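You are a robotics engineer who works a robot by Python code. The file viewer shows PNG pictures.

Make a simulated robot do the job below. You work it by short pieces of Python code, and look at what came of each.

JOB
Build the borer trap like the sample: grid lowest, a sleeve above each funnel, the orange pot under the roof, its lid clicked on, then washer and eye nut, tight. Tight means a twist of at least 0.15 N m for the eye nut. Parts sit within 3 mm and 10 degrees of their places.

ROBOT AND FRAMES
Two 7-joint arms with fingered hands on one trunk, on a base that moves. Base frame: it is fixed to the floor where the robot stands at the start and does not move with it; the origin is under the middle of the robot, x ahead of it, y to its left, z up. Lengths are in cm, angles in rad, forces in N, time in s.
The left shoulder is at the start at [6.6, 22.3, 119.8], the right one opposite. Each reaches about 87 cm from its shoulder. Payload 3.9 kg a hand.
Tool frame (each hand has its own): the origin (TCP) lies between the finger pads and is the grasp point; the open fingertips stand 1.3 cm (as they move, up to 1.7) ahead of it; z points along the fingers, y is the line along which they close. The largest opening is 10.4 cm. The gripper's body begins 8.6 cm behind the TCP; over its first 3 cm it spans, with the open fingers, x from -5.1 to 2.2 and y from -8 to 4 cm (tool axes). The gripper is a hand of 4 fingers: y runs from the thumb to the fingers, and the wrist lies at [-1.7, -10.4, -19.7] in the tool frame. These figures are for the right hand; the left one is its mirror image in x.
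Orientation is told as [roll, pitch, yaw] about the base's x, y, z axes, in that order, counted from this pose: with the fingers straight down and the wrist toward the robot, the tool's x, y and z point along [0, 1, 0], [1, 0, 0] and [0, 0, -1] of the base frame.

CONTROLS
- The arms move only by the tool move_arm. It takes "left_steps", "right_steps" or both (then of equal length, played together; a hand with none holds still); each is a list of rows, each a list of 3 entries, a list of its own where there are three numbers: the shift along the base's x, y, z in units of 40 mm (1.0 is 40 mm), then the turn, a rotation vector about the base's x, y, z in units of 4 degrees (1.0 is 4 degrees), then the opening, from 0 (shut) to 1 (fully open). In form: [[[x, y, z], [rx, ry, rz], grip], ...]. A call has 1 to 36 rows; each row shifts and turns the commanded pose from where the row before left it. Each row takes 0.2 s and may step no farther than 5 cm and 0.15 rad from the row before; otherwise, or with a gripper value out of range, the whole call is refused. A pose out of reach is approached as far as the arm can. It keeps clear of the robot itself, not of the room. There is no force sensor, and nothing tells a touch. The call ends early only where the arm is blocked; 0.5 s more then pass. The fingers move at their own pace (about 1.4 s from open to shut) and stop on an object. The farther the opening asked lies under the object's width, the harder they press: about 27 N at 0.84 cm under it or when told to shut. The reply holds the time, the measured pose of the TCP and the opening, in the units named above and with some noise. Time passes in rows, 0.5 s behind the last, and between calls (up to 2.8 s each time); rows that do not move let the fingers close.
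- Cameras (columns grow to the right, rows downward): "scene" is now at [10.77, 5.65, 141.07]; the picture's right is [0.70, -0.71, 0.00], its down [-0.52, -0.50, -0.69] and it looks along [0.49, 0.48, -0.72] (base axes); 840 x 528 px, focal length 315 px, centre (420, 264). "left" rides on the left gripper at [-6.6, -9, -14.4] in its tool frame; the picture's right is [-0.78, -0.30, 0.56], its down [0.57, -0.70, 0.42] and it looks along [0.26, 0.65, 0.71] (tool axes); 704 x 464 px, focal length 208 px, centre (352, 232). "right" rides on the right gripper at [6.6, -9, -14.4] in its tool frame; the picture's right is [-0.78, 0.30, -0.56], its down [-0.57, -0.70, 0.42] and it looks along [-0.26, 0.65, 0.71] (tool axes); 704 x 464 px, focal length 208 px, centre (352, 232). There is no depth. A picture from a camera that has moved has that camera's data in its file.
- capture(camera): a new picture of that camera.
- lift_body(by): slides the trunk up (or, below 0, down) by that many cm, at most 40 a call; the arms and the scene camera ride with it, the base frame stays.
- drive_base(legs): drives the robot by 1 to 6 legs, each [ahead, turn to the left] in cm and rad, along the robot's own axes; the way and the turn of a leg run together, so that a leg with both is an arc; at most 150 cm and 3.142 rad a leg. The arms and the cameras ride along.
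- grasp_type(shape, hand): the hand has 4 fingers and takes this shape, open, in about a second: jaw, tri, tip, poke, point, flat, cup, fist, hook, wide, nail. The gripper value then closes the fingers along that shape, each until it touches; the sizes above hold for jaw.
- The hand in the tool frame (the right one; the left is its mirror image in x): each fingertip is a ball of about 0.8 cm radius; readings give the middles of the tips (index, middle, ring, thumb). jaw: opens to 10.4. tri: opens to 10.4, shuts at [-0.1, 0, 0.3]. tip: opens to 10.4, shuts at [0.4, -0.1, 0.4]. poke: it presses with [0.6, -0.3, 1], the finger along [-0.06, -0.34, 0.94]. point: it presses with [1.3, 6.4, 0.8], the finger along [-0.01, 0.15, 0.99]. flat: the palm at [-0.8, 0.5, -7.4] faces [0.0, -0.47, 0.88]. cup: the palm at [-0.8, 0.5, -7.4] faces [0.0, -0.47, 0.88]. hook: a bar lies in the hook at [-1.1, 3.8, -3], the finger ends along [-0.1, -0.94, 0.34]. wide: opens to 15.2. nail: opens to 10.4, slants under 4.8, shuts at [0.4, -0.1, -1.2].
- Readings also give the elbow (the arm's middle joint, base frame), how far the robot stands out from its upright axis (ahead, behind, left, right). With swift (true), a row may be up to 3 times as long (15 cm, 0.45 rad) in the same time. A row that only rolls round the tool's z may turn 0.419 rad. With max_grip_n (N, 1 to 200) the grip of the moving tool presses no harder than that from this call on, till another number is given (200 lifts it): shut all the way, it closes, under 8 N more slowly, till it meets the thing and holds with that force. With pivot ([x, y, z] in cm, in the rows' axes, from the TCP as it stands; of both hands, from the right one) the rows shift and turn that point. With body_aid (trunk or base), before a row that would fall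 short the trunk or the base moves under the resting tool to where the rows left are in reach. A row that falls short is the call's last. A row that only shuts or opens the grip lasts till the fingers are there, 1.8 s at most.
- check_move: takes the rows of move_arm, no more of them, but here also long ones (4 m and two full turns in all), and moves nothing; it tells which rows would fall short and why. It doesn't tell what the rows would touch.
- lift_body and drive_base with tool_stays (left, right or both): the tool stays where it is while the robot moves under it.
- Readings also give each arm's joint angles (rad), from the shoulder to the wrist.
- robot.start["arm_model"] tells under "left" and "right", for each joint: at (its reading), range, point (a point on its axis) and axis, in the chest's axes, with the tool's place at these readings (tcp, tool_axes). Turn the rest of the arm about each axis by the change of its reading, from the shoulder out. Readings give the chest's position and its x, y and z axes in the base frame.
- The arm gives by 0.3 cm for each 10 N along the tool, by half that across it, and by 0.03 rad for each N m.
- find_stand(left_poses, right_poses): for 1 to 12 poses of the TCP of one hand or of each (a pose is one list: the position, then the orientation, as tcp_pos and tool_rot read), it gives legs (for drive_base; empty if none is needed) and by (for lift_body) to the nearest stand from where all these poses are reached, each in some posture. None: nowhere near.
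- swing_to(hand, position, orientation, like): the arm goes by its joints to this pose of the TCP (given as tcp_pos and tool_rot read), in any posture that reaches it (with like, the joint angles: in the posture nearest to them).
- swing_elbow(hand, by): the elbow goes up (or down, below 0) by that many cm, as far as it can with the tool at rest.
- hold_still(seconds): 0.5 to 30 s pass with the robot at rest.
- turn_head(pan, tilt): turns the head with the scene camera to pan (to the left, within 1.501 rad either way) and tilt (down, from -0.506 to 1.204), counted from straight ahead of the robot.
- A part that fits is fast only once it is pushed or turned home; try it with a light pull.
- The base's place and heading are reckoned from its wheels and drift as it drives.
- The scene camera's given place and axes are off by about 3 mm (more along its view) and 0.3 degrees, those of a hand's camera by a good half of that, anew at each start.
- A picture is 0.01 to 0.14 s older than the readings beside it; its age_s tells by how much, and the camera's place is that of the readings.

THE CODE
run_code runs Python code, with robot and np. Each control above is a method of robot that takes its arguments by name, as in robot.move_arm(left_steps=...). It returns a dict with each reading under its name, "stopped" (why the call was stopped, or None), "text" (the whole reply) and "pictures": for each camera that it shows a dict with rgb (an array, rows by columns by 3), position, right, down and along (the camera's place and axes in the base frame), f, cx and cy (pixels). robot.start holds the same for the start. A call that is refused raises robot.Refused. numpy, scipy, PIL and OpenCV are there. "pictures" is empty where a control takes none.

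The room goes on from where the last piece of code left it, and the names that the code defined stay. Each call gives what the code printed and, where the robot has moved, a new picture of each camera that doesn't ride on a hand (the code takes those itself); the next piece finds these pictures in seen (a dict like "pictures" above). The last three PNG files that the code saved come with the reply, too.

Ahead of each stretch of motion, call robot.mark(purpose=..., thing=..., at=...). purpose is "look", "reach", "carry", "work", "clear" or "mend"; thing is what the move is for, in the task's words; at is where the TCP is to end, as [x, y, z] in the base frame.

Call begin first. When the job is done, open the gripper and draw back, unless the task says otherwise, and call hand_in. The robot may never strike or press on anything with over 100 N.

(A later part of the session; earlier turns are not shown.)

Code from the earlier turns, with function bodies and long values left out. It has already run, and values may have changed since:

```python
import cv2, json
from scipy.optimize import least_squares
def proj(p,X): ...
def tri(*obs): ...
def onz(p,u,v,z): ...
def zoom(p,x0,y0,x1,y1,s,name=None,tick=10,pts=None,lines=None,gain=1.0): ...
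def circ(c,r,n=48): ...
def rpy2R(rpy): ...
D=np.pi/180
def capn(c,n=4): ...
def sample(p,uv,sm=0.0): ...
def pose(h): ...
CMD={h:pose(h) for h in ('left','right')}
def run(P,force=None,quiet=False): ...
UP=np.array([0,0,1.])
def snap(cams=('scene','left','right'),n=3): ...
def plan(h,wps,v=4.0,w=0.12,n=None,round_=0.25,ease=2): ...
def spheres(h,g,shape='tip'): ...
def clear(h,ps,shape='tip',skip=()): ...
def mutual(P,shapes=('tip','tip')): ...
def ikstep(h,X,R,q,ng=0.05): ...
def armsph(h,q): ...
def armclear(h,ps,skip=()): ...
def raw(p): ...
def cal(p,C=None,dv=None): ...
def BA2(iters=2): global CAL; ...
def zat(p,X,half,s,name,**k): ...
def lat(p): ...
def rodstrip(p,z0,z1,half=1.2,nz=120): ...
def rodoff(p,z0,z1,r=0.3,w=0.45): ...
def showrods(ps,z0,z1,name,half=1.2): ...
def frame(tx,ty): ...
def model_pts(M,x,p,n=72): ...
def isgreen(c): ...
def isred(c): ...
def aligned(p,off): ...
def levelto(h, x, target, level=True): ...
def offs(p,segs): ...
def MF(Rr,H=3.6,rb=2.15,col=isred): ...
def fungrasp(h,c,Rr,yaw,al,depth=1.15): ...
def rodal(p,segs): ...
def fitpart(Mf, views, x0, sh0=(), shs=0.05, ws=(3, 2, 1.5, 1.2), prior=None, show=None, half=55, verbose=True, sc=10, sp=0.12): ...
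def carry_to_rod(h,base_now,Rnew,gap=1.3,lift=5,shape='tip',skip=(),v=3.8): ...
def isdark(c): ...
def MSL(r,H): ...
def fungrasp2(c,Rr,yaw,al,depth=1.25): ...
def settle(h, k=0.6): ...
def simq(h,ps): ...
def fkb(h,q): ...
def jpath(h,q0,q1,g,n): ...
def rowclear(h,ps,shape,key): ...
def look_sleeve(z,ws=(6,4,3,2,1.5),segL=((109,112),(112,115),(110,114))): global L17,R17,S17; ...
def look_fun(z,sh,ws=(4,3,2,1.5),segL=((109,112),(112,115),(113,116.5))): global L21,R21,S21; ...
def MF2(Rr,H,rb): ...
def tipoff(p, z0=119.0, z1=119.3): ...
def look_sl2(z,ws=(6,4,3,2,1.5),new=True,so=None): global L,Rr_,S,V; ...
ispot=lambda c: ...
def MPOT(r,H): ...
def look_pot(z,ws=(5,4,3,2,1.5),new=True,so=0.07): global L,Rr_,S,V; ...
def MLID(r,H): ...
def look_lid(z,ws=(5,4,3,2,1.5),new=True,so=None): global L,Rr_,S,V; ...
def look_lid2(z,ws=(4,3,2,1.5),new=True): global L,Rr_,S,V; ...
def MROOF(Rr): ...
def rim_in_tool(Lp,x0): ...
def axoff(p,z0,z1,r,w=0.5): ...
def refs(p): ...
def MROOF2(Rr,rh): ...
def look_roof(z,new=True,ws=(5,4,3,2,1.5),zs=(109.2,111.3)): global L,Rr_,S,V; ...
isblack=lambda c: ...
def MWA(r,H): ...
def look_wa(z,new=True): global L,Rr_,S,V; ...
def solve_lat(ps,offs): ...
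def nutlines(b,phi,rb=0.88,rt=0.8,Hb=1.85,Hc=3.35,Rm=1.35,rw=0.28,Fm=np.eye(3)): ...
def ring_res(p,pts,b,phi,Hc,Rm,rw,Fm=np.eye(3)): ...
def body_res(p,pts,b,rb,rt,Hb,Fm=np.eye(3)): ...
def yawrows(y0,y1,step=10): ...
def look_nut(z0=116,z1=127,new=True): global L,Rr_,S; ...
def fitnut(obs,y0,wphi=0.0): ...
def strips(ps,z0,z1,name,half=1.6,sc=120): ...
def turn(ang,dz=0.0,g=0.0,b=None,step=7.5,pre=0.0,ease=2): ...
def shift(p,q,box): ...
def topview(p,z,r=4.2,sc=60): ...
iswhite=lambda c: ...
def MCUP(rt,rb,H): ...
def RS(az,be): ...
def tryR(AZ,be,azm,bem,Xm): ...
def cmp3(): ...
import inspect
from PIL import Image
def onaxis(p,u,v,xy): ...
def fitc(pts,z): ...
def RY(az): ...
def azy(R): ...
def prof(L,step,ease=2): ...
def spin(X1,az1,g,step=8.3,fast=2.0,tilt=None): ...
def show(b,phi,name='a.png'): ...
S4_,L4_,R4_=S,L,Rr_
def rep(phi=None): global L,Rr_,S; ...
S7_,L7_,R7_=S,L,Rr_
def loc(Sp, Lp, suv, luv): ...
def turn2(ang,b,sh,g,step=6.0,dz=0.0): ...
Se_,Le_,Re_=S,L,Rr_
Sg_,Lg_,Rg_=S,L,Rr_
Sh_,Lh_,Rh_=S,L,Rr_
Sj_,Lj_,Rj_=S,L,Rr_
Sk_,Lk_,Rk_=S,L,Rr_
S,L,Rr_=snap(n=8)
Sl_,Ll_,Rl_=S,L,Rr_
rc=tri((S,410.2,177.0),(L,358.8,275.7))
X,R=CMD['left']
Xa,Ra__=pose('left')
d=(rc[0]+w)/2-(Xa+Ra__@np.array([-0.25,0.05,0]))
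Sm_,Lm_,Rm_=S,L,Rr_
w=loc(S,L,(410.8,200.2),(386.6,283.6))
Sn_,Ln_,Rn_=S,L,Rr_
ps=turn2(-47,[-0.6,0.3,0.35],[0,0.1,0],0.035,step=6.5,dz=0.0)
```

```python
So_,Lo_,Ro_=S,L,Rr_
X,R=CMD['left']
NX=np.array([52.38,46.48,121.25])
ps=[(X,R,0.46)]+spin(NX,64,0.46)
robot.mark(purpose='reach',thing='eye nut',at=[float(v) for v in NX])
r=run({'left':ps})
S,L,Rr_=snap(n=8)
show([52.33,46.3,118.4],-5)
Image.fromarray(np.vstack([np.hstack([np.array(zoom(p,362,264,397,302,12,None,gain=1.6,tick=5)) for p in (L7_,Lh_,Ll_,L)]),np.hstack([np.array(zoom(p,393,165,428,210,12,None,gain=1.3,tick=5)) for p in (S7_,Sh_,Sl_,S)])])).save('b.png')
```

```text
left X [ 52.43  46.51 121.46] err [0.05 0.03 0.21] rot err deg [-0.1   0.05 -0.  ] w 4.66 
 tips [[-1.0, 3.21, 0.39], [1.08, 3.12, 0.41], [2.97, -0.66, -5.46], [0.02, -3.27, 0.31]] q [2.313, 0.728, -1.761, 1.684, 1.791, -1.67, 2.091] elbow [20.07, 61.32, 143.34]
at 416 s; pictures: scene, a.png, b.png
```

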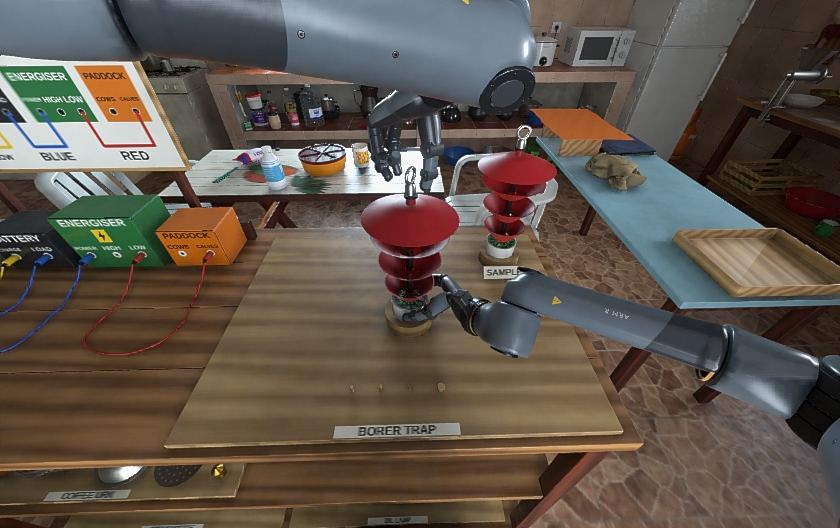

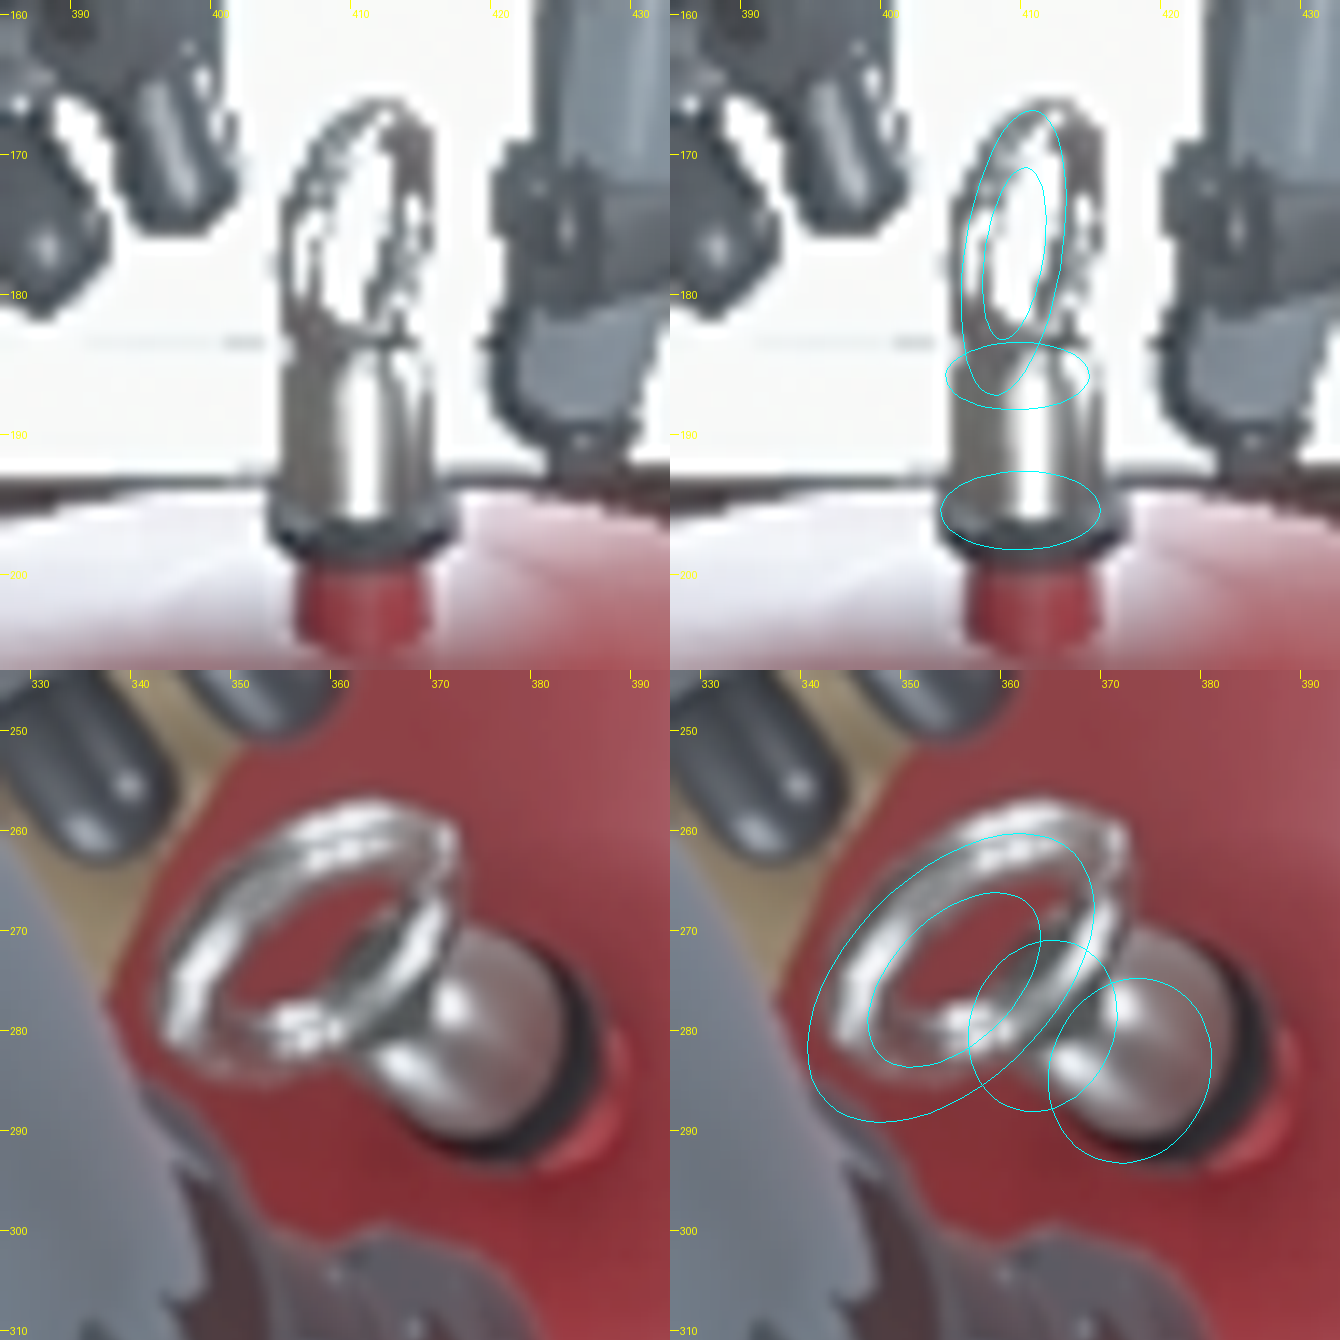

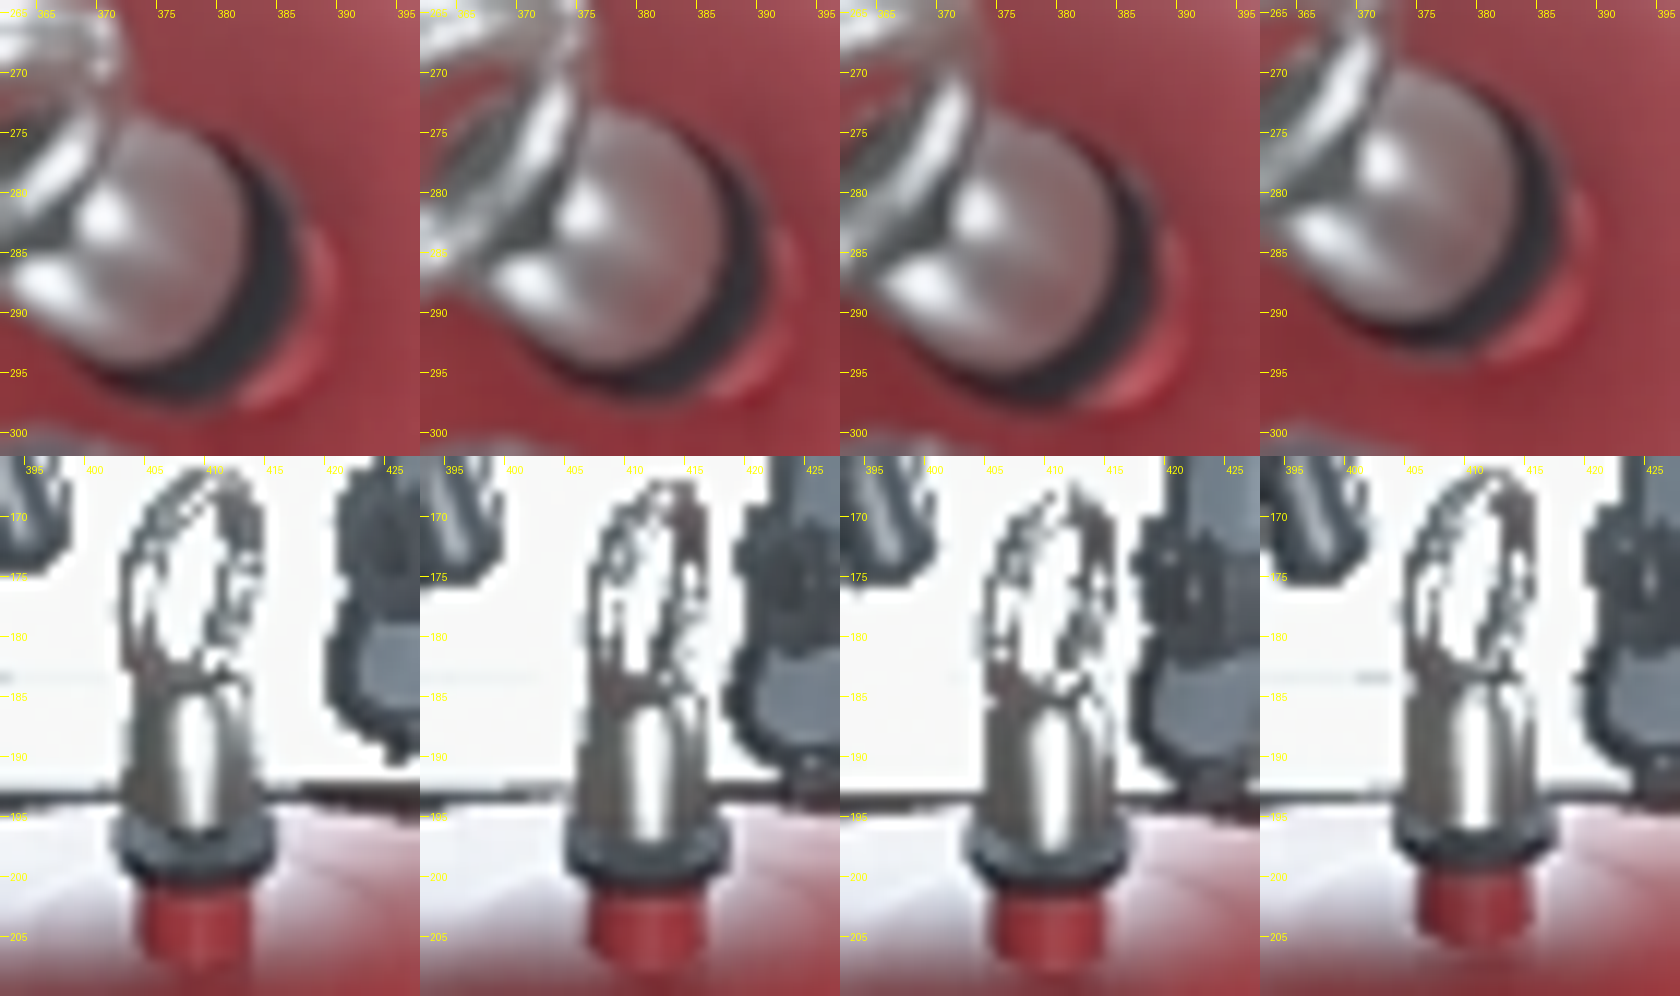

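```python
Sp_,Lp_,Rp_=S,L,Rr_
import scipy.ndimage as ndi
def edges(p,c0):
    # nut base centre guess c0 (px). radial scans over the front half
    img=p['rgb'].astype(float);N=[];W=[]
    for a in np.radians(np.arange(-55,106,8)):
        rr=np.arange(5,19,0.05);u=c0[0]+rr*np.cos(a);v=c0[1]+rr*np.sin(a)
        f=ndi.map_coordinates(img[...,0],[v-0.5,u-0.5],order=3)
        g=np.gradient(ndi.gaussian_filter1d(f,4));m=np.argmin(f)
        i=np.argmin(g[:m]);j=m+np.argmax(g[m:min(len(g),m+90)])
        N.append((u[i],v[i]));W.append((u[j],v[j]))
    return np.array(N),np.array(W)
def fit3(p,pts,z):
    P=np.array([onz(p,u,v,z)[:2] for u,v in pts]);return P
ims=[]
for nm,p,c0 in (('L4 262',L4_,(374,283.5)),('L7 379',L7_,(373.5,284)),('Le 624',Le_,(377,290.5)),('Lh 730',Lh_,(378.5,284)),('Ll 920',Ll_,(376,284)),('now 1095',L,(374.5,280.5))):
    N,W=edges(p,c0)
    def ctr(P,r):
        s=least_squares(lambda c:np.linalg.norm(P-c,axis=1)-r,P.mean(0)+0.3*(P.mean(0)-np.array(p['position'][:2]))/12,loss='soft_l1',f_scale=0.02);return s.x,np.abs(s.fun).mean()
    cw,e1=ctr(fit3(p,W,118.1),1.1);cn,e2=ctr(fit3(p,N,118.5),0.89)
    cam=np.array(p['position']);dh=cw-cam[:2];dist=np.linalg.norm(dh);dh/=dist;t=(cam[2]-118.3)/dist
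    print(nm,'nut base above washer outline',round(0.4+((cn-cw)@dh)*t,3),'side',round(np.cross(dh,cn-cw),3),'res',round(e1,3),round(e2,3),'band',np.linalg.norm(W-N,axis=1)[6:15].mean().round(2))
    ims.append(np.array(zoom(p,c0[0]-8,c0[1]-14,c0[0]+18,c0[1]+18,11,None,gain=1.6,tick=0,pts=list(N)+list(W)))[:340,:280])
Image.fromarray(np.hstack(ims)).save('b.png')
```

```text
Traceback (most recent call last):
  File "code201", line 23, in <module>
    print(nm,'nut base above washer outline',round(0.4+((cn-cw)@dh)*t,3),'side',round(np.cross(dh,cn-cw),3),'res',round(e1,3),round(e2,3),'band',np.linalg.norm(W-N,axis=1)[6:15].mean().round(2))
                                                                                ~~~~~^^^^^^^^^^^^^^^^^^^^^^
TypeError: type numpy.ndarray doesn't define __round__ method
at 416 s; pictures: none, as the robot has not moved
```

```python
def gapL(p,c0,nm=''):
    N,W=edges(p,c0)
    def ctr(P,r):
        s=least_squares(lambda c:np.linalg.norm(P-c,axis=1)-r,P.mean(0)+0.5*(P.mean(0)-np.array(p['position'][:2]))/12,loss='soft_l1',f_scale=0.02);return s.x,np.abs(s.fun).mean()
    cw,e1=ctr(fit3(p,W,118.1),1.1);cn,e2=ctr(fit3(p,N,118.5),0.89)
    cam=np.array(p['position']);dh=cw-cam[:2];dist=np.linalg.norm(dh);dh/=dist;t=(cam[2]-118.3)/dist;e=cn-cw
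    print(nm,'nut base above washer outline %.3f side %.3f res %.3f %.3f band %.2f'%(0.4+float(e@dh)*t,dh[0]*e[1]-dh[1]*e[0],e1,e2,np.linalg.norm(W-N,axis=1)[6:15].mean()))
    return np.array(zoom(p,c0[0]-8,c0[1]-14,c0[0]+18,c0[1]+18,11,None,gain=1.6,tick=0,pts=list(N)+list(W)))[:340,:280]
ims=[gapL(p,c0,nm) for nm,p,c0 in (('L4 262',L4_,(374,283.5)),('L7 379',L7_,(373.5,284)),('Le 624',Le_,(377,290.5)),('Lh 730',Lh_,(378.5,284)),('Ll 920',Ll_,(376,284)),('now 1095',L,(374.5,280.5)))]
Image.fromarray(np.hstack(ims)).save('b.png')
```

```text
L4 262 nut base above washer outline 0.695 side 0.013 res 0.025 0.011 band 5.89
L7 379 nut base above washer outline 0.632 side -0.047 res 0.037 0.011 band 5.56
Le 624 nut base above washer outline 0.505 side -0.027 res 0.037 0.012 band 5.03
Lh 730 nut base above washer outline 0.451 side -0.047 res 0.032 0.009 band 4.64
Ll 920 nut base above washer outline 0.441 side -0.069 res 0.027 0.008 band 4.44
now 1095 nut base above washer outline 0.454 side -0.019 res 0.039 0.006 band 4.57
at 416 s; pictures: b.png
```

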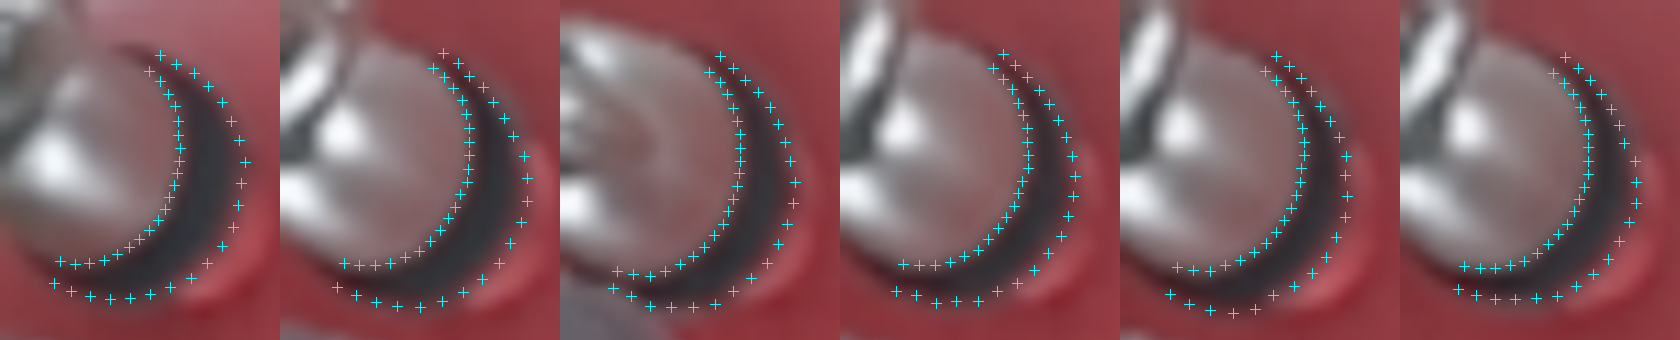

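```python
def rectL(p,w,sc=100):
    # picture on the upright plane through the axis, facing the camera
    cam=np.array(p['position']);d=cam-w;d[2]=0;d/=np.linalg.norm(d);e=np.cross(UP,d)
    s=np.arange(-2,2,1/sc);z=np.arange(5.6,-2.4,-1/sc)
    X=w+z[:,None,None]*UP+s[None,:,None]*e
    return sample(p,proj(p,X))
def wctr(p,c0):
    N,W=edges(p,c0);P=fit3(p,W,118.1)
    s=least_squares(lambda c:np.linalg.norm(P-c,axis=1)-1.1,P.mean(0)+0.5*(P.mean(0)-np.array(p['position'][:2]))/12,loss='soft_l1',f_scale=0.02);return np.r_[s.x,118.1]
ims=[]
for nm,p,c0 in (('L7 379',L7_,(373.5,284)),('Lh 730',Lh_,(378.5,284)),('Ll 920',Ll_,(376,284)),('now 1095',L,(374.5,280.5))):
    a=rectL(p,wctr(p,c0));a=(255*(a.clip(0,255)/255)**(1/1.5)).astype(np.uint8).copy()
    a[::50,::4]=(0,255,255);ims.append(a)
Image.fromarray(np.hstack(ims)).save('a.png')
Image.fromarray(np.hstack([np.array(zoom(p,285,205,385,305,5,None,gain=1.6)) for p in (R4_,Rh_,Rl_,Rr_)])).save('b.png')
Image.fromarray(np.hstack([np.array(zoom(p,355,160,470,345,4,None,gain=1.3)) for p in (S4_,Sh_,Sl_,S)])).save('c.png')
```

```text
at 416 s; pictures: a.png, b.png, c.png
```

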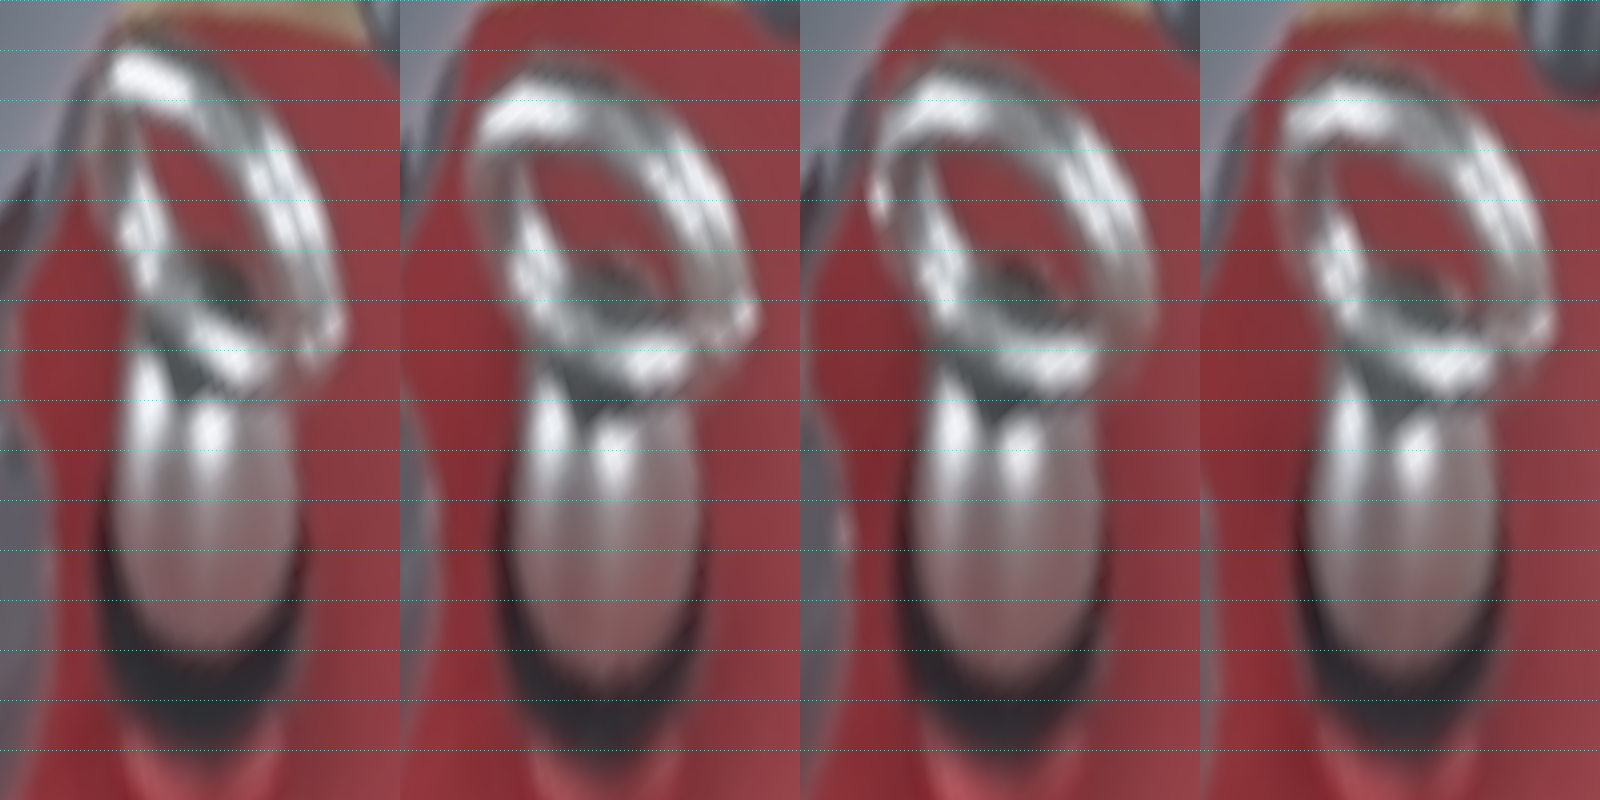

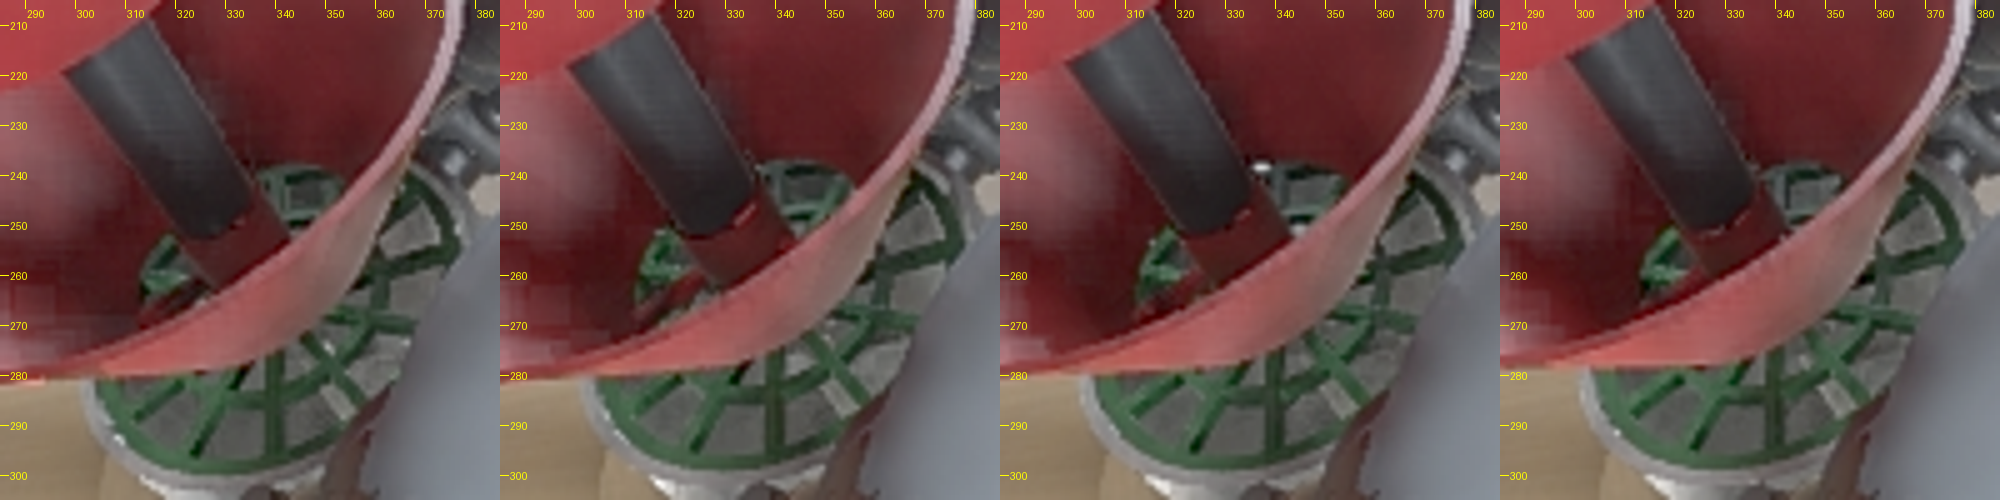

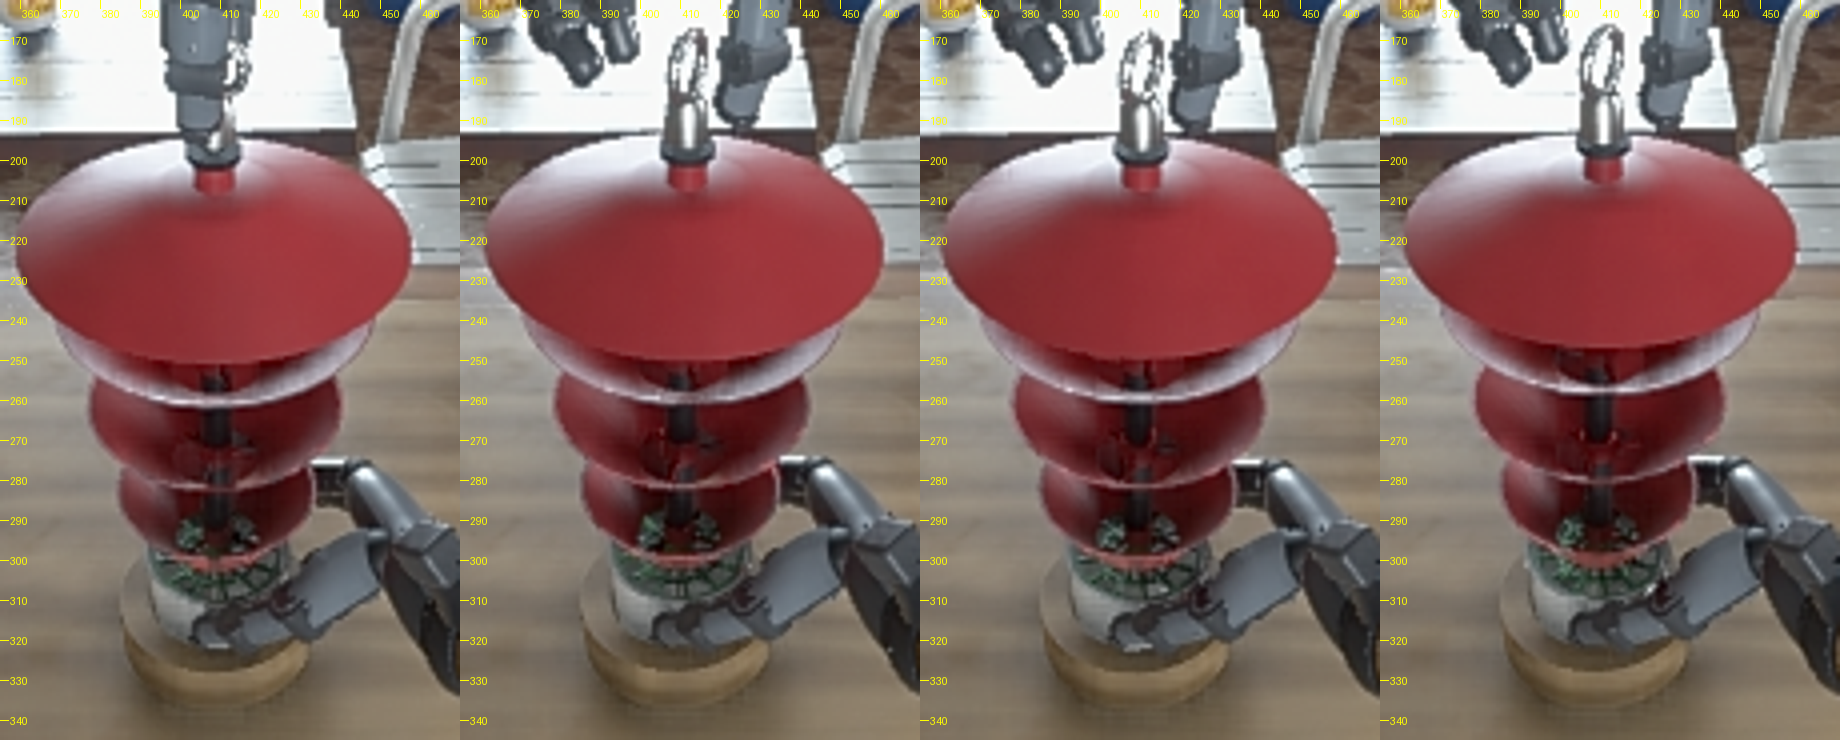

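```python
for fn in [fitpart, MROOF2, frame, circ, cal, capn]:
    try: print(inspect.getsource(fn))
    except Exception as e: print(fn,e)
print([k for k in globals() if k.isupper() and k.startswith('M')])
zoom(S,350,185,470,345,7,'a.png',gain=1.3)
Image.fromarray(L['rgb']).save('L.png');Image.fromarray(Rr_['rgb']).save('R.png')
```

```text
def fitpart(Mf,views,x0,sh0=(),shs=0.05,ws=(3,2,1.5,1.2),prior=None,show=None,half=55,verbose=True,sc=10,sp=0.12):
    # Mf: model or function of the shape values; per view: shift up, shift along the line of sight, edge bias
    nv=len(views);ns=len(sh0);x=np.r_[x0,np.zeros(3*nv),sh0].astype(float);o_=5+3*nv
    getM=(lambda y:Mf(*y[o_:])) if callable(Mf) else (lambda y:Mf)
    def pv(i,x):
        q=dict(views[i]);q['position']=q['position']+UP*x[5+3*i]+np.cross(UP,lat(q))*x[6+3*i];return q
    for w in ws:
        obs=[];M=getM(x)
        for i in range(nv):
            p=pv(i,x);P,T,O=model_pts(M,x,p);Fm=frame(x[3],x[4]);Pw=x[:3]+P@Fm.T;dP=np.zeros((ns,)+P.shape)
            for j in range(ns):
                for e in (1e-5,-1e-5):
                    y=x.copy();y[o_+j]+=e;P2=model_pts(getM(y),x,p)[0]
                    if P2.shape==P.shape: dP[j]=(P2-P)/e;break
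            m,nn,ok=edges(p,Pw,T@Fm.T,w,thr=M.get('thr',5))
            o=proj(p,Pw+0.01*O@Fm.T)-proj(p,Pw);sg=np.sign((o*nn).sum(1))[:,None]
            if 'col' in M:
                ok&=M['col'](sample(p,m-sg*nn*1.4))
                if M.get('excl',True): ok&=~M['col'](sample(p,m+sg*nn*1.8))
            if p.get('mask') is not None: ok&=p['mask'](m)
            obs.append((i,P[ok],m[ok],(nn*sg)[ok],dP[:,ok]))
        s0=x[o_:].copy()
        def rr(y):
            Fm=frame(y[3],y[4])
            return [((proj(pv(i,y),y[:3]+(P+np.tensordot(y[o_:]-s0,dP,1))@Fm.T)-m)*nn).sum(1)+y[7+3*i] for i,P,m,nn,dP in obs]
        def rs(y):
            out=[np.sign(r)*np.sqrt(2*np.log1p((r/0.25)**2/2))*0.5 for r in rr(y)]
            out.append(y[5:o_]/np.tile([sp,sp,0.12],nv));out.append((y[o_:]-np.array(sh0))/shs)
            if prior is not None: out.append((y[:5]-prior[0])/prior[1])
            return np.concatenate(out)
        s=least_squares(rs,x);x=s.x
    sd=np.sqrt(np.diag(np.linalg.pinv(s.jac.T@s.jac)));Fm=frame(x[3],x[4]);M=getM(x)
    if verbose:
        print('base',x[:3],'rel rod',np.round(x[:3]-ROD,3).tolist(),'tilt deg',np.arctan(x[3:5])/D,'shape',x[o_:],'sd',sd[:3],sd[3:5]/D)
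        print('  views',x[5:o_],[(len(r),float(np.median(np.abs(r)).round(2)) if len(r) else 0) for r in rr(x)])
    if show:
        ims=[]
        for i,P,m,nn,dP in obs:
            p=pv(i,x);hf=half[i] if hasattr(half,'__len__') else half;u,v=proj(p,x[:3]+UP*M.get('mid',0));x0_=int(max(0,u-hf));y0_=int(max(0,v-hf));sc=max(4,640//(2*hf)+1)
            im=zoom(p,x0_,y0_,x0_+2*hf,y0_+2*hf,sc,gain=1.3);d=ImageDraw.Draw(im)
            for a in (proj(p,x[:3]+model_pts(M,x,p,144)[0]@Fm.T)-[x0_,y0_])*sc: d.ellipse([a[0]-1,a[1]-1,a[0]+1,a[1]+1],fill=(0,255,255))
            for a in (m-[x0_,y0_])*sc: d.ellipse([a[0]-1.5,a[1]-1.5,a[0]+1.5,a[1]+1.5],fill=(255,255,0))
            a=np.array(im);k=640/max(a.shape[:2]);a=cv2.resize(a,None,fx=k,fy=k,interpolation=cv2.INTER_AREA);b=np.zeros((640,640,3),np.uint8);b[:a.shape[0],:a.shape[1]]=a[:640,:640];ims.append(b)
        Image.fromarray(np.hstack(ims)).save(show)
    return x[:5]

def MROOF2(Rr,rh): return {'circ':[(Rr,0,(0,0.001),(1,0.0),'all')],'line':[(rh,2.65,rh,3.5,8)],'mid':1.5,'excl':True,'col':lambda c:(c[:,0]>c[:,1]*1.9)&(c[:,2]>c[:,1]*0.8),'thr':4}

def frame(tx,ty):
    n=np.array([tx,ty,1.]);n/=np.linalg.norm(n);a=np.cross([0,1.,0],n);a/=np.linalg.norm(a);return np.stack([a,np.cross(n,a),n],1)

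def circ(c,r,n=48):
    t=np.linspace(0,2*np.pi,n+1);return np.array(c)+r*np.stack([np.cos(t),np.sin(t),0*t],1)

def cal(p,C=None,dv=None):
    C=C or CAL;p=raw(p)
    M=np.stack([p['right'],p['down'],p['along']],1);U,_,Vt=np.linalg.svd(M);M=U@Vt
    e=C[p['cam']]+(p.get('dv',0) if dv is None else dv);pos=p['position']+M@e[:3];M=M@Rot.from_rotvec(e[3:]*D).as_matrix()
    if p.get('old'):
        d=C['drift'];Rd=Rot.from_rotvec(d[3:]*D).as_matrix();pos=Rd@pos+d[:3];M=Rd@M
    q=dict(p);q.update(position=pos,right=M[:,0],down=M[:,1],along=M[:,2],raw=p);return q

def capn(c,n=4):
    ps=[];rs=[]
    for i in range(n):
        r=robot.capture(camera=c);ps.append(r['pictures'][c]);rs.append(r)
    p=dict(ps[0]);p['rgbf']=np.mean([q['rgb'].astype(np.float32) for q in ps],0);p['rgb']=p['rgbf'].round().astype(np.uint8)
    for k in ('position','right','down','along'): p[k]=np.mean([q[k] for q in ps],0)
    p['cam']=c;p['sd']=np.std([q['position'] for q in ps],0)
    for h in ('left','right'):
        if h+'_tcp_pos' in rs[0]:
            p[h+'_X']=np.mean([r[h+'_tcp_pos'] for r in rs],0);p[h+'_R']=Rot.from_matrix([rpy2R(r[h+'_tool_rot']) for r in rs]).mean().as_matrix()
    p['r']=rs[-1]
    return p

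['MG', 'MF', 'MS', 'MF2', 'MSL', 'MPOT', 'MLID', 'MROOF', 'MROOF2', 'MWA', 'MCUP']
at 416 s; pictures: a.png, L.png, R.png
```

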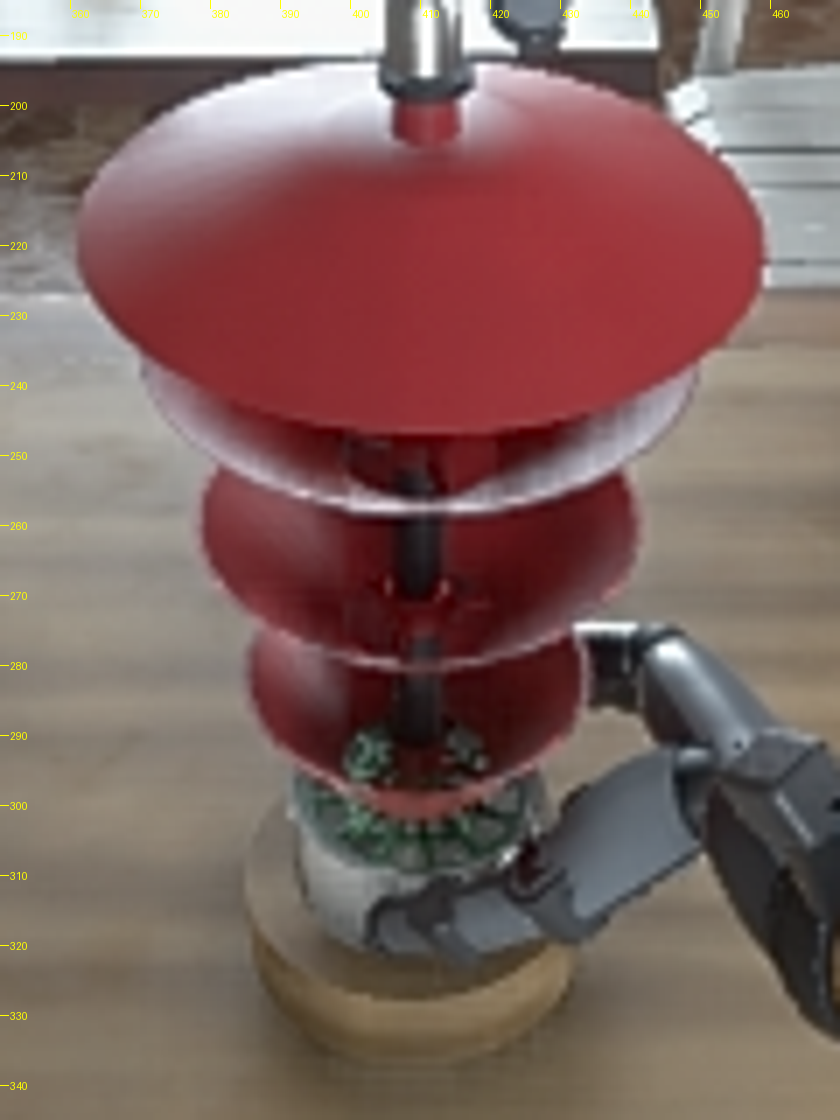

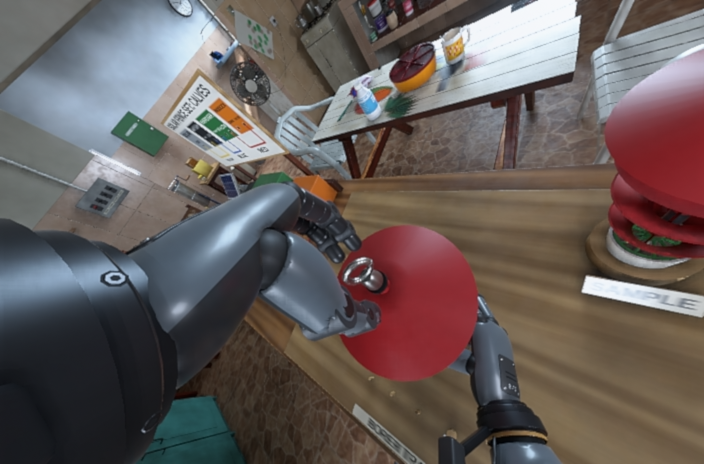

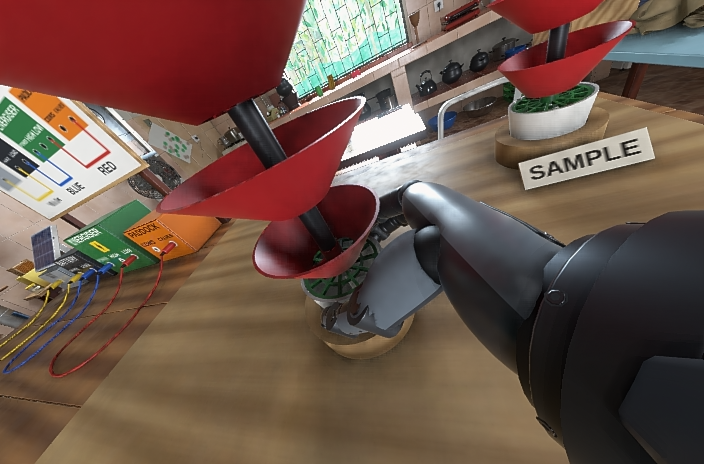

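```python
wedges=edges
def rimobs(p,x,r,angs,w,chan=None,thr=4):
    Fm=frame(x[3],x[4]);t=np.radians(angs);P=x[:3]+(r*np.c_[np.cos(t),np.sin(t),0*t])@Fm.T;P2=x[:3]+(r*np.c_[np.cos(t+.01),np.sin(t+.01),0*t])@Fm.T
    m=proj(p,P);T=proj(p,P2)-m;T/=np.linalg.norm(T,axis=1)[:,None];nn=np.c_[T[:,1],-T[:,0]];nn*=np.sign(((m-proj(p,x[:3]))*nn).sum(1))[:,None]
    s=np.arange(-w,w+.01,0.1);img=p.get('rgbf',p['rgb']).astype(float)
    pts=m[:,None]+s[None,:,None]*nn[:,None]
    f=np.stack([ndi.map_coordinates(img[...,c],[pts[...,1]-.5,pts[...,0]-.5],order=1) for c in range(3)],-1)
    f=ndi.gaussian_filter1d(f,3,axis=1);g=np.linalg.norm(np.gradient(f,axis=1),axis=-1)*10
    wt=np.maximum(0,g-0.6*g.max(1,keepdims=True));k=g.argmax(1);wt*=np.abs(s[None]-s[k][:,None])<1.0
    so=(wt*s).sum(1)/wt.sum(1);ok=(g.max(1)>thr)&(np.abs(so)<w-0.3)
    return t[ok],(m+so[:,None]*nn)[ok],nn[ok]
def fitrim(views,x0,r,ws=(4,2.5,1.6,1.4),tp=0.2):
    x=np.array(x0,float)
    for w in ws:
        ob=[(p,)+rimobs(p,x,r,a,w) for p,a in views]
        def rs(y):
            Fm=frame(y[3],y[4]);o=[((proj(p,y[:3]+(r*np.c_[np.cos(t),np.sin(t),0*t])@Fm.T)-m)*nn).sum(1) for p,t,m,nn in ob]
            return np.concatenate(o+[y[3:5]/tp*0.2])
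        s=least_squares(rs,x,loss='soft_l1',f_scale=0.15);x=s.x
    return x,np.median(np.abs(s.fun)),ob
stages=[('262',S4_,L4_,R4_,(52.12,46.49)),('379',S7_,L7_,R7_,(52.18,46.33)),('624',Se_,Le_,Re_,(51.81,45.49)),('730',Sh_,Lh_,Rh_,(52.16,46.04)),('920',Sl_,Ll_,Rl_,(52.35,46.31)),('1095',Sp_,Lp_,Rp_,(52.85,46.4))]
print(MROOF)
for r in (7.5,7.7):
  for nm,Sx_,Lx_,Rx_,xy in stages:
    aS=np.arange(198-110,198+110,2.)
    aL=np.arange(azy(rpy2R(Lx_['ST']['left_tool_rot']))-150-60,azy(rpy2R(Lx_['ST']['left_tool_rot']))-150+150,2.)
    x,e,ob=fitrim([(Sx_,aS),(Lx_,aL)],[xy[0],xy[1]+0.1,114.55,0,0],r,ws=(7,5,3,2,1.5))
    xs,es,_=fitrim([(Sx_,aS)],x,r,ws=(2,1.5,1.5))
    print(r,nm,'both',x[:3],x[3:]/D,round(e,2),' scene only',xs[:3],xs[3:]/D,round(es,2))
```

```text
<function MROOF at 0x7f33c821b240>
7.5 262 both [ 51.71  46.05 114.9 ] [-6.63 -1.46] 0.44  scene only [ 50.13  45.86 115.45] [-0.48 -0.34] 0.1
7.5 379 both [ 52.32  45.78 114.72] [-7.13  0.61] 0.34  scene only [ 51.66  45.93 114.38] [-0.72  2.  ] 0.2
7.5 624 both [ 51.88  45.14 115.  ] [-8.81 -3.3 ] 0.36  scene only [ 50.8   45.16 114.97] [-1.44 -1.4 ] 0.14
7.5 730 both [ 52.28  45.59 114.8 ] [-8.28 -2.43] 0.33  scene only [ 50.55  45.49 115.36] [-1.45 -1.29] 0.16
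7.5 920 both [ 52.44  45.64 114.86] [-8.47 -0.02] 0.32  scene only [ 51.97  45.75 114.29] [-1.55  2.87] 0.27
7.5 1095 both [ 52.75  45.74 114.81] [-6.76 -0.35] 0.36  scene only [ 52.12  45.86 114.39] [0.26 1.57] 0.21
7.7 262 both [ 51.85  46.26 114.65] [-4.23 -1.24] 0.32  scene only [ 50.87  46.17 115.07] [-0.97 -1.34] 0.11
7.7 379 both [ 52.2   46.01 114.58] [-3.9   0.42] 0.31  scene only [ 51.29  46.14 114.79] [ 0.2 -0.4] 0.11
7.7 624 both [ 51.82  45.38 114.79] [-5.39 -2.76] 0.33  scene only [ 50.7   45.37 115.23] [-1.04 -3.32] 0.09
7.7 730 both [ 52.17  45.81 114.66] [-5.33 -1.87] 0.32  scene only [ 50.81  45.73 115.24] [-0.62 -2.34] 0.12
7.7 920 both [ 52.31  45.86 114.77] [-5.44 -0.16] 0.3  scene only [ 51.38  46.   114.97] [-1.03 -1.15] 0.15
7.7 1095 both [ 52.65  45.96 114.66] [-3.64 -0.43] 0.3  scene only [ 51.61  46.06 114.95] [ 0.79 -1.33] 0.1
at 416 s; pictures: none, as the robot has not moved
```

```python
for r in (7.9,8.0,8.1):
  for nm,Sx_,Lx_,Rx_,xy in stages:
    aS=np.arange(198-110,198+110,2.)
    aL=np.arange(azy(rpy2R(Lx_['ST']['left_tool_rot']))-150-60,azy(rpy2R(Lx_['ST']['left_tool_rot']))-150+150,2.)
    x,e,ob=fitrim([(Sx_,aS),(Lx_,aL)],[xy[0],xy[1]+0.1,114.45,0,0],r,ws=(7,5,3,2,1.5))
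    xs,es,_=fitrim([(Sx_,aS)],x,r,ws=(2,1.5,1.5))
    xl,el,_=fitrim([(Lx_,aL)],x,r,ws=(2,1.5,1.5))
    print(r,nm,'both',x[:3],x[3:]/D,round(e,2),' scene',xs[:3],xs[3:]/D,round(es,2),' left',xl[:3],xl[3:]/D,round(el,2))
```

```text
7.9 262 both [ 52.01  46.45 114.39] [-1.95 -1.05] 0.21  scene [ 51.9   46.51 114.37] [-0.97 -1.34] 0.11  left [ 52.03  46.41 114.47] [-1.06 -2.25] 0.1
7.9 379 both [ 52.12  46.27 114.36] [-0.46 -0.12] 0.22  scene [ 52.07  46.46 114.39] [-0.4  -1.43] 0.12  left [ 52.13  46.25 114.36] [-0.12 -0.54] 0.1
7.9 624 both [ 51.81  45.63 114.55] [-1.87 -2.92] 0.21  scene [ 51.71  45.68 114.56] [-1.14 -3.46] 0.11  left [ 51.82  45.61 114.56] [-1.89 -2.5 ] 0.11
7.9 730 both [ 52.12  46.05 114.45] [-1.88 -2.01] 0.21  scene [ 51.82  46.05 114.56] [-0.65 -2.35] 0.13  left [ 52.14  46.04 114.53] [-1.16 -1.71] 0.1
7.9 920 both [ 52.27  46.11 114.54] [-2.13 -0.48] 0.25  scene [ 52.17  46.33 114.45] [-0.54 -1.98] 0.12  left [ 52.29  46.09 114.6 ] [-1.15 -0.92] 0.12
7.9 1095 both [ 52.61  46.22 114.44] [-0.36 -0.82] 0.24  scene [ 52.48  46.38 114.42] [ 0.65 -1.81] 0.14  left [ 52.62  46.2  114.48] [ 0.02 -0.85] 0.12
8.0 262 both [ 52.11  46.53 114.24] [-0.66 -1.26] 0.19  scene [ 52.41  46.68 114.02] [-0.97 -1.34] 0.11  left [ 52.12  46.51 114.2 ] [-1.06 -2.26] 0.11
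8.0 379 both [ 52.1   46.39 114.22] [ 1.5  -0.65] 0.24  scene [ 52.59  46.63 114.04] [-0.39 -1.43] 0.12  left [ 52.09  46.38 114.09] [-0.12 -0.54] 0.1
8.0 624 both [ 51.83  45.74 114.4 ] [-0.07 -3.07] 0.19  scene [ 52.22  45.84 114.21] [-1.14 -3.46] 0.11  left [ 51.8   45.74 114.29] [-1.92 -2.5 ] 0.11
8.0 730 both [ 52.13  46.16 114.32] [-0.12 -2.08] 0.16  scene [ 52.34  46.22 114.21] [-0.65 -2.35] 0.14  left [ 52.11  46.16 114.26] [-1.15 -1.71] 0.1
8.0 920 both [ 52.28  46.24 114.4 ] [-0.21 -1.24] 0.25  scene [ 52.68  46.5  114.1 ] [-0.53 -1.98] 0.12  left [ 52.28  46.22 114.33] [-1.16 -0.92] 0.12
8.0 1095 both [ 52.62  46.34 114.3 ] [ 1.38 -1.32] 0.21  scene [ 53.    46.55 114.07] [ 0.65 -1.81] 0.14  left [ 52.6   46.33 114.21] [ 0.03 -0.85] 0.12
8.1 262 both [ 52.2   46.61 114.09] [ 0.5  -1.67] 0.32  scene [ 52.93  46.85 113.66] [-0.97 -1.34] 0.11  left [ 52.2   46.62 113.93] [-1.06 -2.25] 0.1
8.1 379 both [ 52.08  46.5  114.11] [ 2.81 -0.28] 0.34  scene [ 53.11  46.79 113.69] [-0.39 -1.43] 0.12  left [ 52.05  46.51 113.82] [-0.1  -0.54] 0.1
8.1 624 both [ 51.84  45.85 114.28] [ 1.24 -2.73] 0.27  scene [ 52.73  46.   113.86] [-1.14 -3.46] 0.11  left [ 51.78  45.86 114.03] [-1.91 -2.5 ] 0.11
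8.1 730 both [ 52.14  46.27 114.18] [ 1.28 -1.7 ] 0.23  scene [ 52.85  46.38 113.86] [-0.65 -2.35] 0.13  left [ 52.09  46.29 113.99] [-1.16 -1.71] 0.1
8.1 920 both [ 52.3   46.35 114.25] [ 1.52 -1.39] 0.3  scene [ 53.2   46.66 113.74] [-0.53 -1.98] 0.12  left [ 52.26  46.35 114.06] [-1.16 -0.93] 0.12
8.1 1095 both [ 52.63  46.46 114.17] [ 2.85 -1.2 ] 0.3  scene [ 53.52  46.71 113.72] [ 0.65 -1.81] 0.14  left [ 52.58  46.47 113.94] [ 0.04 -0.86] 0.12
at 416 s; pictures: none, as the robot has not moved
```

```python
seq=[S4_,S7_,Se_,Sg_,Sh_,Sj_,Sk_,Sl_,Sm_,Sn_,So_,Sp_]
ims=[]
for p in seq:
    a=p['rgbf'][243:312,390:430];a=(255*(a/160).clip(0,1)**0.7).astype(np.uint8)
    ims.append(cv2.resize(a,None,fx=7,fy=7,interpolation=cv2.INTER_CUBIC))
Image.fromarray(np.vstack([np.hstack(ims[:6]),np.hstack(ims[6:])])).save('a.png')
# pictures that show the sample's top closest
c=np.array([77.5,30.85,119]);lst=[]
for k,v in list(globals().items()):
    if isinstance(v,dict) and 'rgb' in v and 'position' in v and 'along' in v:
        try:
            d=c-np.array(v['position']);z=d@np.array(v['along'])
            if z<=0: continue
            u,w_=proj(v,c);H,W=v['rgb'].shape[:2]
            if 10<u<W-10 and 10<w_<H-10: lst.append((round(np.linalg.norm(proj(v,c+UP)-proj(v,c)),1),k,round(float(np.degrees(np.arcsin(-d[2]/np.linalg.norm(d)))))))
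        except Exception as e: pass
print(sorted(lst,reverse=True)[:25])
```

```text
[(np.float64(9.0), 'Lg_', 24), (np.float64(8.9), 'Lo_', 24), (np.float64(8.9), 'Lk_', 24), (np.float64(8.8), 'L3_', 21), (np.float64(8.7), 'R9', 23), (np.float64(8.7), 'R8', 23), (np.float64(8.7), 'R7', 23), (np.float64(8.7), 'R6', 23), (np.float64(8.7), 'R2_', 23), (np.float64(8.7), 'R1_', 23), (np.float64(8.7), 'R14', 23), (np.float64(8.7), 'R13', 23), (np.float64(8.7), 'R12', 23), (np.float64(8.7), 'R11', 23), (np.float64(8.7), 'R10', 23), (np.float64(8.7), 'Ld_', 24), (np.float64(8.6), 'Rref', 23), (np.float64(8.6), 'Rb4', 23), (np.float64(8.6), 'Ra', 23), (np.float64(8.6), 'R_loose', 24), (np.float64(8.6), 'R_cl', 23), (np.float64(8.6), 'R5r', 23), (np.float64(8.6), 'R5', 23), (np.float64(8.6), 'R26', 23), (np.float64(8.6), 'R25', 23)]
at 416 s; pictures: a.png
```

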